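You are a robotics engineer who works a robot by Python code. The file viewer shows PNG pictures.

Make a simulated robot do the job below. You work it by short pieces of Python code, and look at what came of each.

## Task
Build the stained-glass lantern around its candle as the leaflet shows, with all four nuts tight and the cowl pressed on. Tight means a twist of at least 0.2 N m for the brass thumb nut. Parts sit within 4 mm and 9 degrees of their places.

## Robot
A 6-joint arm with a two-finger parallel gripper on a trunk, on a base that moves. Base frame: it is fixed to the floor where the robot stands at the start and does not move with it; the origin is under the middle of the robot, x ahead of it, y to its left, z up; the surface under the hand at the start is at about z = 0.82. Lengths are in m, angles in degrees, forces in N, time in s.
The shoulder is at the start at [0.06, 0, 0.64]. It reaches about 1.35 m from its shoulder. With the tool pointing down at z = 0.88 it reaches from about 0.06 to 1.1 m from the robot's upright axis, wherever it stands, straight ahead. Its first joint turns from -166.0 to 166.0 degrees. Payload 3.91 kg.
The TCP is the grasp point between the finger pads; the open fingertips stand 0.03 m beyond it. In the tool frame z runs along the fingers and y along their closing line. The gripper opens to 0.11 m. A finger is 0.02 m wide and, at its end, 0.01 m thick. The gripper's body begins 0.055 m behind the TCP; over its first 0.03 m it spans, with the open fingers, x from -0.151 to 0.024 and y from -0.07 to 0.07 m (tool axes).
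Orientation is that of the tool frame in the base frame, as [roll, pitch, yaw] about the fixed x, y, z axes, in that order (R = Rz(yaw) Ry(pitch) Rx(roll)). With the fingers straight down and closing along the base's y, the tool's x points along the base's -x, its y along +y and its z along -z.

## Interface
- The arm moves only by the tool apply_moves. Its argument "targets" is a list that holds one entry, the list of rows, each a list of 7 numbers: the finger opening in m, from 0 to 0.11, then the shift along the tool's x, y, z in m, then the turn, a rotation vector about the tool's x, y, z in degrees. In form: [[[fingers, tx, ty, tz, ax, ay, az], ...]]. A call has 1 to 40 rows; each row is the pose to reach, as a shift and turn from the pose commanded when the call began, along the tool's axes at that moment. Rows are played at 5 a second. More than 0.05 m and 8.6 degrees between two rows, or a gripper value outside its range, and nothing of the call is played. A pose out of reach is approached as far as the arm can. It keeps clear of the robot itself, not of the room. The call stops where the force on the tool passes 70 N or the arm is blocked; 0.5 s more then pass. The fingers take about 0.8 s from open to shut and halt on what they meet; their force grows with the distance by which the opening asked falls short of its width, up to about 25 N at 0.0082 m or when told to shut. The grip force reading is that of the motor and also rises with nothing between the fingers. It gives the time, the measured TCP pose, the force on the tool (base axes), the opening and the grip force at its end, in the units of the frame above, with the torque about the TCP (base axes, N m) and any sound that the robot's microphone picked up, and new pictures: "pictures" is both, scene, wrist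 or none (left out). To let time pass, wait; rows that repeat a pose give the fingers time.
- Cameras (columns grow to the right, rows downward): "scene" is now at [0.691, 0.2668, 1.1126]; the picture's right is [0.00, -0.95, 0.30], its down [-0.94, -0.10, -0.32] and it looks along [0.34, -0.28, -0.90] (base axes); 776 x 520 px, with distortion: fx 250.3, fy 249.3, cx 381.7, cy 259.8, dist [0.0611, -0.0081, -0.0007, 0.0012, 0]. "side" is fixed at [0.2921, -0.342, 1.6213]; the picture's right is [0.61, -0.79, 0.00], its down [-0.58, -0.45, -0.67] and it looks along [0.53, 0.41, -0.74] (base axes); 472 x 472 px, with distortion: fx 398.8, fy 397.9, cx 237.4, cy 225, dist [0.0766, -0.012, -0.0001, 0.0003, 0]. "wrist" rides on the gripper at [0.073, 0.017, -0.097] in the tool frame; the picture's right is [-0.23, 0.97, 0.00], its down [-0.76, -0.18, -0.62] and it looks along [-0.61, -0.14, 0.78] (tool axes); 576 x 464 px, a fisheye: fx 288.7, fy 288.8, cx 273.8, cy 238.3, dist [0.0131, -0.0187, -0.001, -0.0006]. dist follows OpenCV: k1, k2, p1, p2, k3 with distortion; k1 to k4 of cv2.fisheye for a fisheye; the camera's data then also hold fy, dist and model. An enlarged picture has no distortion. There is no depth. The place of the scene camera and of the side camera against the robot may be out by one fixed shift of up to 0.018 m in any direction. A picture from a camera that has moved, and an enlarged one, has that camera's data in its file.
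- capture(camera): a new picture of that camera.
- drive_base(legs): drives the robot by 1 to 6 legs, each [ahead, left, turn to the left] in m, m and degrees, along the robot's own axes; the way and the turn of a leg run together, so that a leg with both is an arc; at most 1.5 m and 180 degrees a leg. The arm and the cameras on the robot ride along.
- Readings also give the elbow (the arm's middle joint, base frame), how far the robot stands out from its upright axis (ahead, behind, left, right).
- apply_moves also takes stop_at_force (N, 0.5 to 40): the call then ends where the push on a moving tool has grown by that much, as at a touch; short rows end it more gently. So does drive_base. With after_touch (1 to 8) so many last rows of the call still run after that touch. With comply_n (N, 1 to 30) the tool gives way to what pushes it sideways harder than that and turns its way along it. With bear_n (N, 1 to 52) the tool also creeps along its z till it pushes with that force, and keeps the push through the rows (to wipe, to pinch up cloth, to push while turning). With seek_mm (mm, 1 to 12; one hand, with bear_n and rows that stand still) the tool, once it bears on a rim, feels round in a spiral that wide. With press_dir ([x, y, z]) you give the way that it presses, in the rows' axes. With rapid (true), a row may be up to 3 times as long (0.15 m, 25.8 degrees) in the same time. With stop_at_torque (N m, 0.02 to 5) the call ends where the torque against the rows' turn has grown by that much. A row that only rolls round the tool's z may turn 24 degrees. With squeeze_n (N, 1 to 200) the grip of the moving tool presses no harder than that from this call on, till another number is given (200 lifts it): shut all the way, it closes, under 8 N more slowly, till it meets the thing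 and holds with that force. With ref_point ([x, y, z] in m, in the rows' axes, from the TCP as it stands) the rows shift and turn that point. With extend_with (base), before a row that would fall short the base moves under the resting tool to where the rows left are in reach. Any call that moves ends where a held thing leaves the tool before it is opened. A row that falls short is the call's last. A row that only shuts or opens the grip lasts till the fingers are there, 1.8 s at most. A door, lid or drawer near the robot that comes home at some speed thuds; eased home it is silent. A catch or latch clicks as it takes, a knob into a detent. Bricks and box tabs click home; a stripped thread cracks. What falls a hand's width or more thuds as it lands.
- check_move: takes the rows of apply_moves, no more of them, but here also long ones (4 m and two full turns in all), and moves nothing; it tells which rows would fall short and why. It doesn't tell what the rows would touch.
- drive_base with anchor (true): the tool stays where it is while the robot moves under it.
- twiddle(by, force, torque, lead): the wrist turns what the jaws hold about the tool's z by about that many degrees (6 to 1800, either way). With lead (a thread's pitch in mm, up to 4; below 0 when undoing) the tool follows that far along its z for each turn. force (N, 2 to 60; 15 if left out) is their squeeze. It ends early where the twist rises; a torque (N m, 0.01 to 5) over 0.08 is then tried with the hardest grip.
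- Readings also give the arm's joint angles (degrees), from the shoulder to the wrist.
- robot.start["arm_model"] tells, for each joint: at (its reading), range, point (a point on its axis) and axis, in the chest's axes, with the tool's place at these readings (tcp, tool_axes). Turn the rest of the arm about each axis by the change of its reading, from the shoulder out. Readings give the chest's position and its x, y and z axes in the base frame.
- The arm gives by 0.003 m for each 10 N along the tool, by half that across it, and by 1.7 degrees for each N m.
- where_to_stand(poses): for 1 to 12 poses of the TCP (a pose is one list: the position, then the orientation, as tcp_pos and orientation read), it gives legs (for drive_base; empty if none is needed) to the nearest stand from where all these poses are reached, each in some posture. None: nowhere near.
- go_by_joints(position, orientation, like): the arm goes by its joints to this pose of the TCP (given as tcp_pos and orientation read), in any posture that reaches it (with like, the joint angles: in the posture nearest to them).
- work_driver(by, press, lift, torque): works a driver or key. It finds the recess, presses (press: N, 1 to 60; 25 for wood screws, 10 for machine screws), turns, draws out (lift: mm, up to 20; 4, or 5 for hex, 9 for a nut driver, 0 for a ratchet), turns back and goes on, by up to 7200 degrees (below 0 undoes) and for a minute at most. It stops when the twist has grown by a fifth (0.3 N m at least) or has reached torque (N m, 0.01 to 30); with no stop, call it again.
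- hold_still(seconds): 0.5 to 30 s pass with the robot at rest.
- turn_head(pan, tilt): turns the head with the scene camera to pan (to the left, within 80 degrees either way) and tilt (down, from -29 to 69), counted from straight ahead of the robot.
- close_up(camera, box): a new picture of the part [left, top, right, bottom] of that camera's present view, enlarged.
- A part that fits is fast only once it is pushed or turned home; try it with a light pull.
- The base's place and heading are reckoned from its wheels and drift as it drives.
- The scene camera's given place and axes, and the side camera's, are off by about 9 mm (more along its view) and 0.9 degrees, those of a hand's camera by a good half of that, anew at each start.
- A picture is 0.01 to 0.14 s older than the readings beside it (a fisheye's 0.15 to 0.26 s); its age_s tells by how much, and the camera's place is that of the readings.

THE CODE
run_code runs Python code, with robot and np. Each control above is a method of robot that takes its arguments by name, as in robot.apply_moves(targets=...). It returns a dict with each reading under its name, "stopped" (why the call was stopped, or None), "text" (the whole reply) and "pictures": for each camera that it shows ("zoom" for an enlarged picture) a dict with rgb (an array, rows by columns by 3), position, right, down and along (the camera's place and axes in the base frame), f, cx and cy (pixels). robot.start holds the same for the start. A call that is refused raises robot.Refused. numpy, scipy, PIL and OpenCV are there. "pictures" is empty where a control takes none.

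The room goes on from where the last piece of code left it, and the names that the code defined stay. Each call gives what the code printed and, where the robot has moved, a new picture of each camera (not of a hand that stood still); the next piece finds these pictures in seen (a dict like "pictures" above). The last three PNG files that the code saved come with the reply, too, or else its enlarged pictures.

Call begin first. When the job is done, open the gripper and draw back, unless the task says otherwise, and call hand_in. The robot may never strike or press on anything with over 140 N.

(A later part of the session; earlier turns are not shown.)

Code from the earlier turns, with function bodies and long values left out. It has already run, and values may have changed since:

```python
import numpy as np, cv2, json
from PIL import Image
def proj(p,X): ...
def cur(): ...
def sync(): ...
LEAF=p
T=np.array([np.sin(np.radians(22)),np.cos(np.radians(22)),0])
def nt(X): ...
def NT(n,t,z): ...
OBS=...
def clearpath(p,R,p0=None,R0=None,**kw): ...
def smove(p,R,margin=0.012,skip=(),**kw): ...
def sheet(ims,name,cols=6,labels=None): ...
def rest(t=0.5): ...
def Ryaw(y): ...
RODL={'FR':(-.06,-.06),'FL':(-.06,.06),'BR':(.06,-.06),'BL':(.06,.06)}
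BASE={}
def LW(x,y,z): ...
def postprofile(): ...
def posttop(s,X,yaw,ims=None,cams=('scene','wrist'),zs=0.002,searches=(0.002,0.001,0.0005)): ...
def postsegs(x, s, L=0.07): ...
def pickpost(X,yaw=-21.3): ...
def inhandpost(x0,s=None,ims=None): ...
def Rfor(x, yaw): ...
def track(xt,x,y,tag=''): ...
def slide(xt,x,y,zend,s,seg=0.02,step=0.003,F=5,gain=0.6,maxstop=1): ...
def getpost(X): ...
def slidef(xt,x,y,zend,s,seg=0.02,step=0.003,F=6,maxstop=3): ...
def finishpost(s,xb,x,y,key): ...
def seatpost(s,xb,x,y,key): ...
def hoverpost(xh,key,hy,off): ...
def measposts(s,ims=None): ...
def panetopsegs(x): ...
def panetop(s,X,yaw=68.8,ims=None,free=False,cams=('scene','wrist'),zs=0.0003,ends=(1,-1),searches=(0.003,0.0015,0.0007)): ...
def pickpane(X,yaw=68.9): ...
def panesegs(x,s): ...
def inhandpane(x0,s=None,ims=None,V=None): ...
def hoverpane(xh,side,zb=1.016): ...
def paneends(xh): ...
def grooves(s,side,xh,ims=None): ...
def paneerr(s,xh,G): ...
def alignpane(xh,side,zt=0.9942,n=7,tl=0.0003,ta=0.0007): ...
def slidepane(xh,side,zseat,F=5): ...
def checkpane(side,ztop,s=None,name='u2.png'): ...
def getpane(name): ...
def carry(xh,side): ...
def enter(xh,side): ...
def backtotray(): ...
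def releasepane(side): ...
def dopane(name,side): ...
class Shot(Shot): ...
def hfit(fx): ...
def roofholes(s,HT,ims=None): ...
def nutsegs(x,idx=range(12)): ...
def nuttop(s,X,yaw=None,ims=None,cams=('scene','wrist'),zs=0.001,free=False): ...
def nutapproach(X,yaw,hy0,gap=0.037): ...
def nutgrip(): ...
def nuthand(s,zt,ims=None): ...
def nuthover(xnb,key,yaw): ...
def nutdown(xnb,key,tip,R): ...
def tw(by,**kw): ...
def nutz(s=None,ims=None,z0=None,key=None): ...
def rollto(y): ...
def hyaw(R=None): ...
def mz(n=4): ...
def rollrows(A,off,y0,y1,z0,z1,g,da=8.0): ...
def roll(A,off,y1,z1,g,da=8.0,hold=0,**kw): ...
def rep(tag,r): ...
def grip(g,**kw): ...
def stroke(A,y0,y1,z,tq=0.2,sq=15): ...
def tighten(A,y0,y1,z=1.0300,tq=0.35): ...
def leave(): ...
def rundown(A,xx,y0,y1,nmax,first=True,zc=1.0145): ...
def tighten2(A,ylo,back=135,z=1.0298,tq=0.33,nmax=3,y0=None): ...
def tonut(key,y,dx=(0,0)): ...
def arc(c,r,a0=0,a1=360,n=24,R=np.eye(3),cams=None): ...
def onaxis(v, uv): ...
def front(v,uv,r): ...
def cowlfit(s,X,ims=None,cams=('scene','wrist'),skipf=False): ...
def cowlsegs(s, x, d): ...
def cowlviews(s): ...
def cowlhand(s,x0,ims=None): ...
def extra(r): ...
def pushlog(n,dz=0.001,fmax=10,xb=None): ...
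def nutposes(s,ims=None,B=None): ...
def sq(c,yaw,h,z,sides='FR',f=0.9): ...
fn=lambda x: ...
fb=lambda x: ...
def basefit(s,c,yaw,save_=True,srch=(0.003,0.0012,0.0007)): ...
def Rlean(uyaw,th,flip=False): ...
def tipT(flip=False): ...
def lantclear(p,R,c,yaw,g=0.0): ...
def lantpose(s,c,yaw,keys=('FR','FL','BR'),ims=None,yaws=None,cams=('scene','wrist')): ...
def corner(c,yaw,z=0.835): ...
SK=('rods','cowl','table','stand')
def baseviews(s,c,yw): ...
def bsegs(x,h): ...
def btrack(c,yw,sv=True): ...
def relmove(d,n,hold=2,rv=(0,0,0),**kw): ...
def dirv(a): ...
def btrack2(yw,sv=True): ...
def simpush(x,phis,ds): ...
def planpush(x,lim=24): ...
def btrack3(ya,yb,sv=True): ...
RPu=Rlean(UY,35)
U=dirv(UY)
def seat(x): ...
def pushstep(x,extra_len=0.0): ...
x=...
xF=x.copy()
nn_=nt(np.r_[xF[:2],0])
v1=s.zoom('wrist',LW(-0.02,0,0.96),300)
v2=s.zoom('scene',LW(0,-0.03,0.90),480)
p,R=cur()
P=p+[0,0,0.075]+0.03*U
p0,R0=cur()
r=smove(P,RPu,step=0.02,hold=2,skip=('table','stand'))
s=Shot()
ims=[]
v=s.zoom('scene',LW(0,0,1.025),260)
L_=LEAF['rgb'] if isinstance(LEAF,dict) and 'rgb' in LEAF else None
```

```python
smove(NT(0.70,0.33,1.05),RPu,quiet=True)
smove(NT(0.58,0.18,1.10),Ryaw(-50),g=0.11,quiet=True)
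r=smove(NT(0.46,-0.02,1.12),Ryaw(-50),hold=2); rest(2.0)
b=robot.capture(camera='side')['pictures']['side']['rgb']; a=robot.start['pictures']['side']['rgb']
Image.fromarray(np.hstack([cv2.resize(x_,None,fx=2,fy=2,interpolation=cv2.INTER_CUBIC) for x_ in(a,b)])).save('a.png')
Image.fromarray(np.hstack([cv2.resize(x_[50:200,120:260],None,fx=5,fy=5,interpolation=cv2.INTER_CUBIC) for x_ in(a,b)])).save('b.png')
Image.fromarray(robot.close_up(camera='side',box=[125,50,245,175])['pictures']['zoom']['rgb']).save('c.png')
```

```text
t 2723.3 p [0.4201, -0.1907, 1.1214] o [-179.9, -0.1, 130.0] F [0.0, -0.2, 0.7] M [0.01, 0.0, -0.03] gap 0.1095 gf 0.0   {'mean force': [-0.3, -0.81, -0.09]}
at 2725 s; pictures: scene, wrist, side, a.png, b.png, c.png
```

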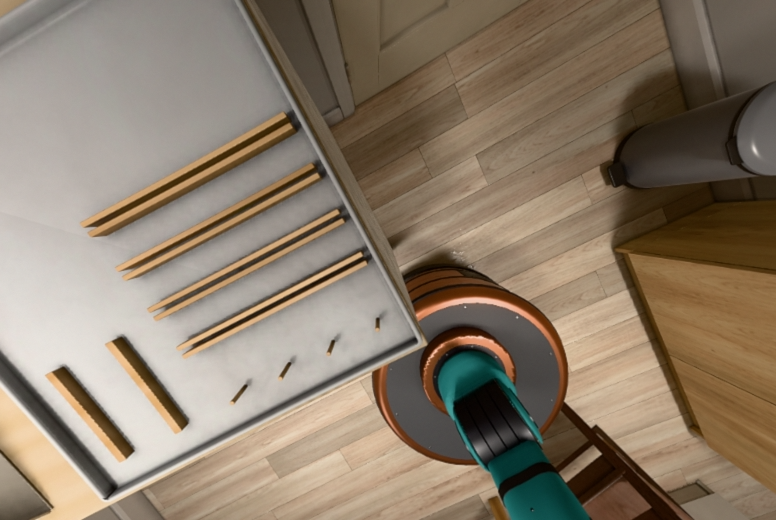

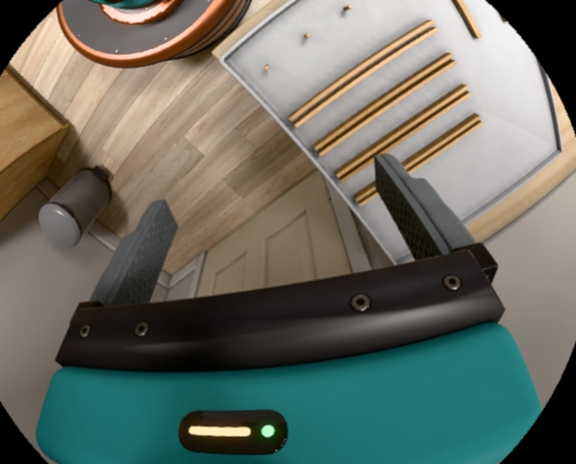

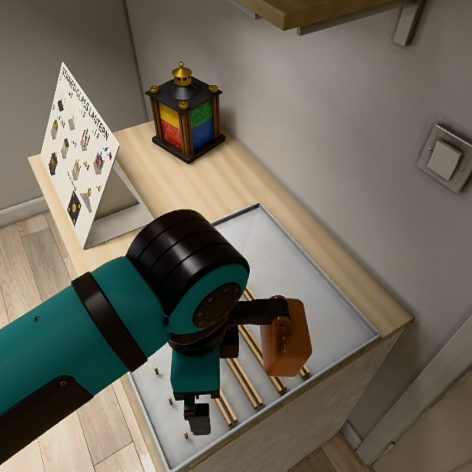

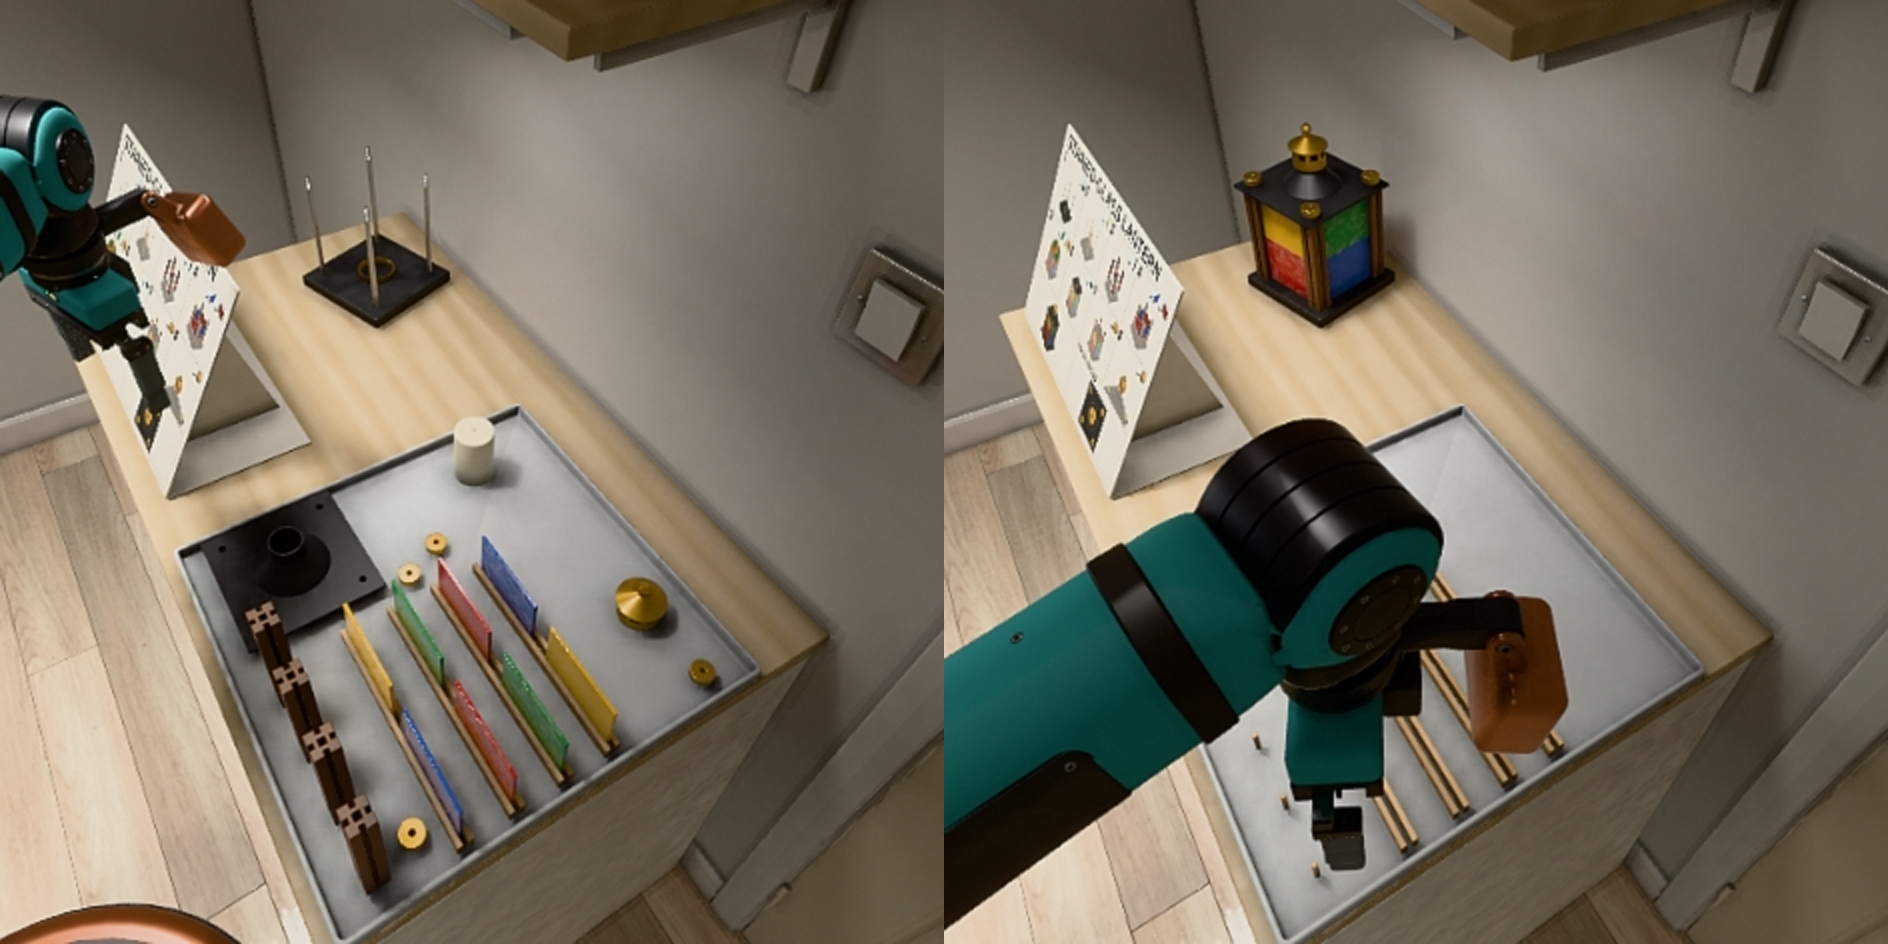

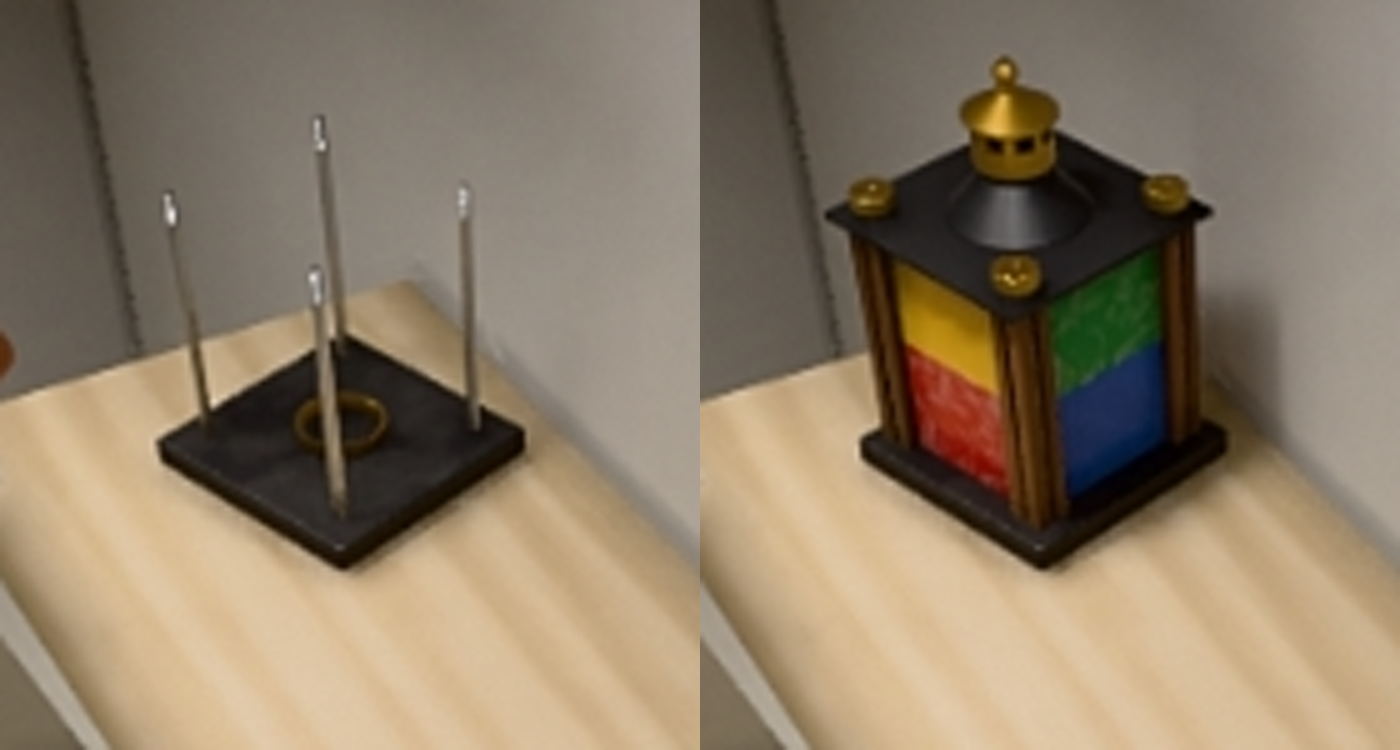

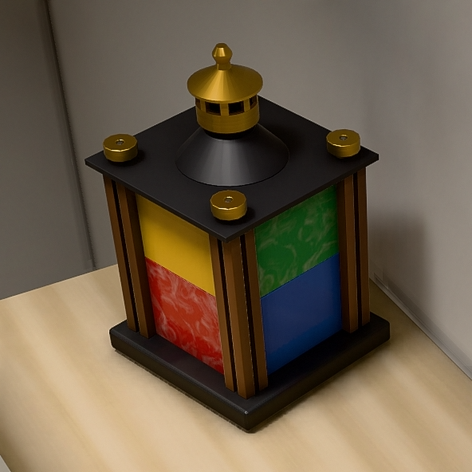

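Request:
hand_in()

```text
Handed in.
```

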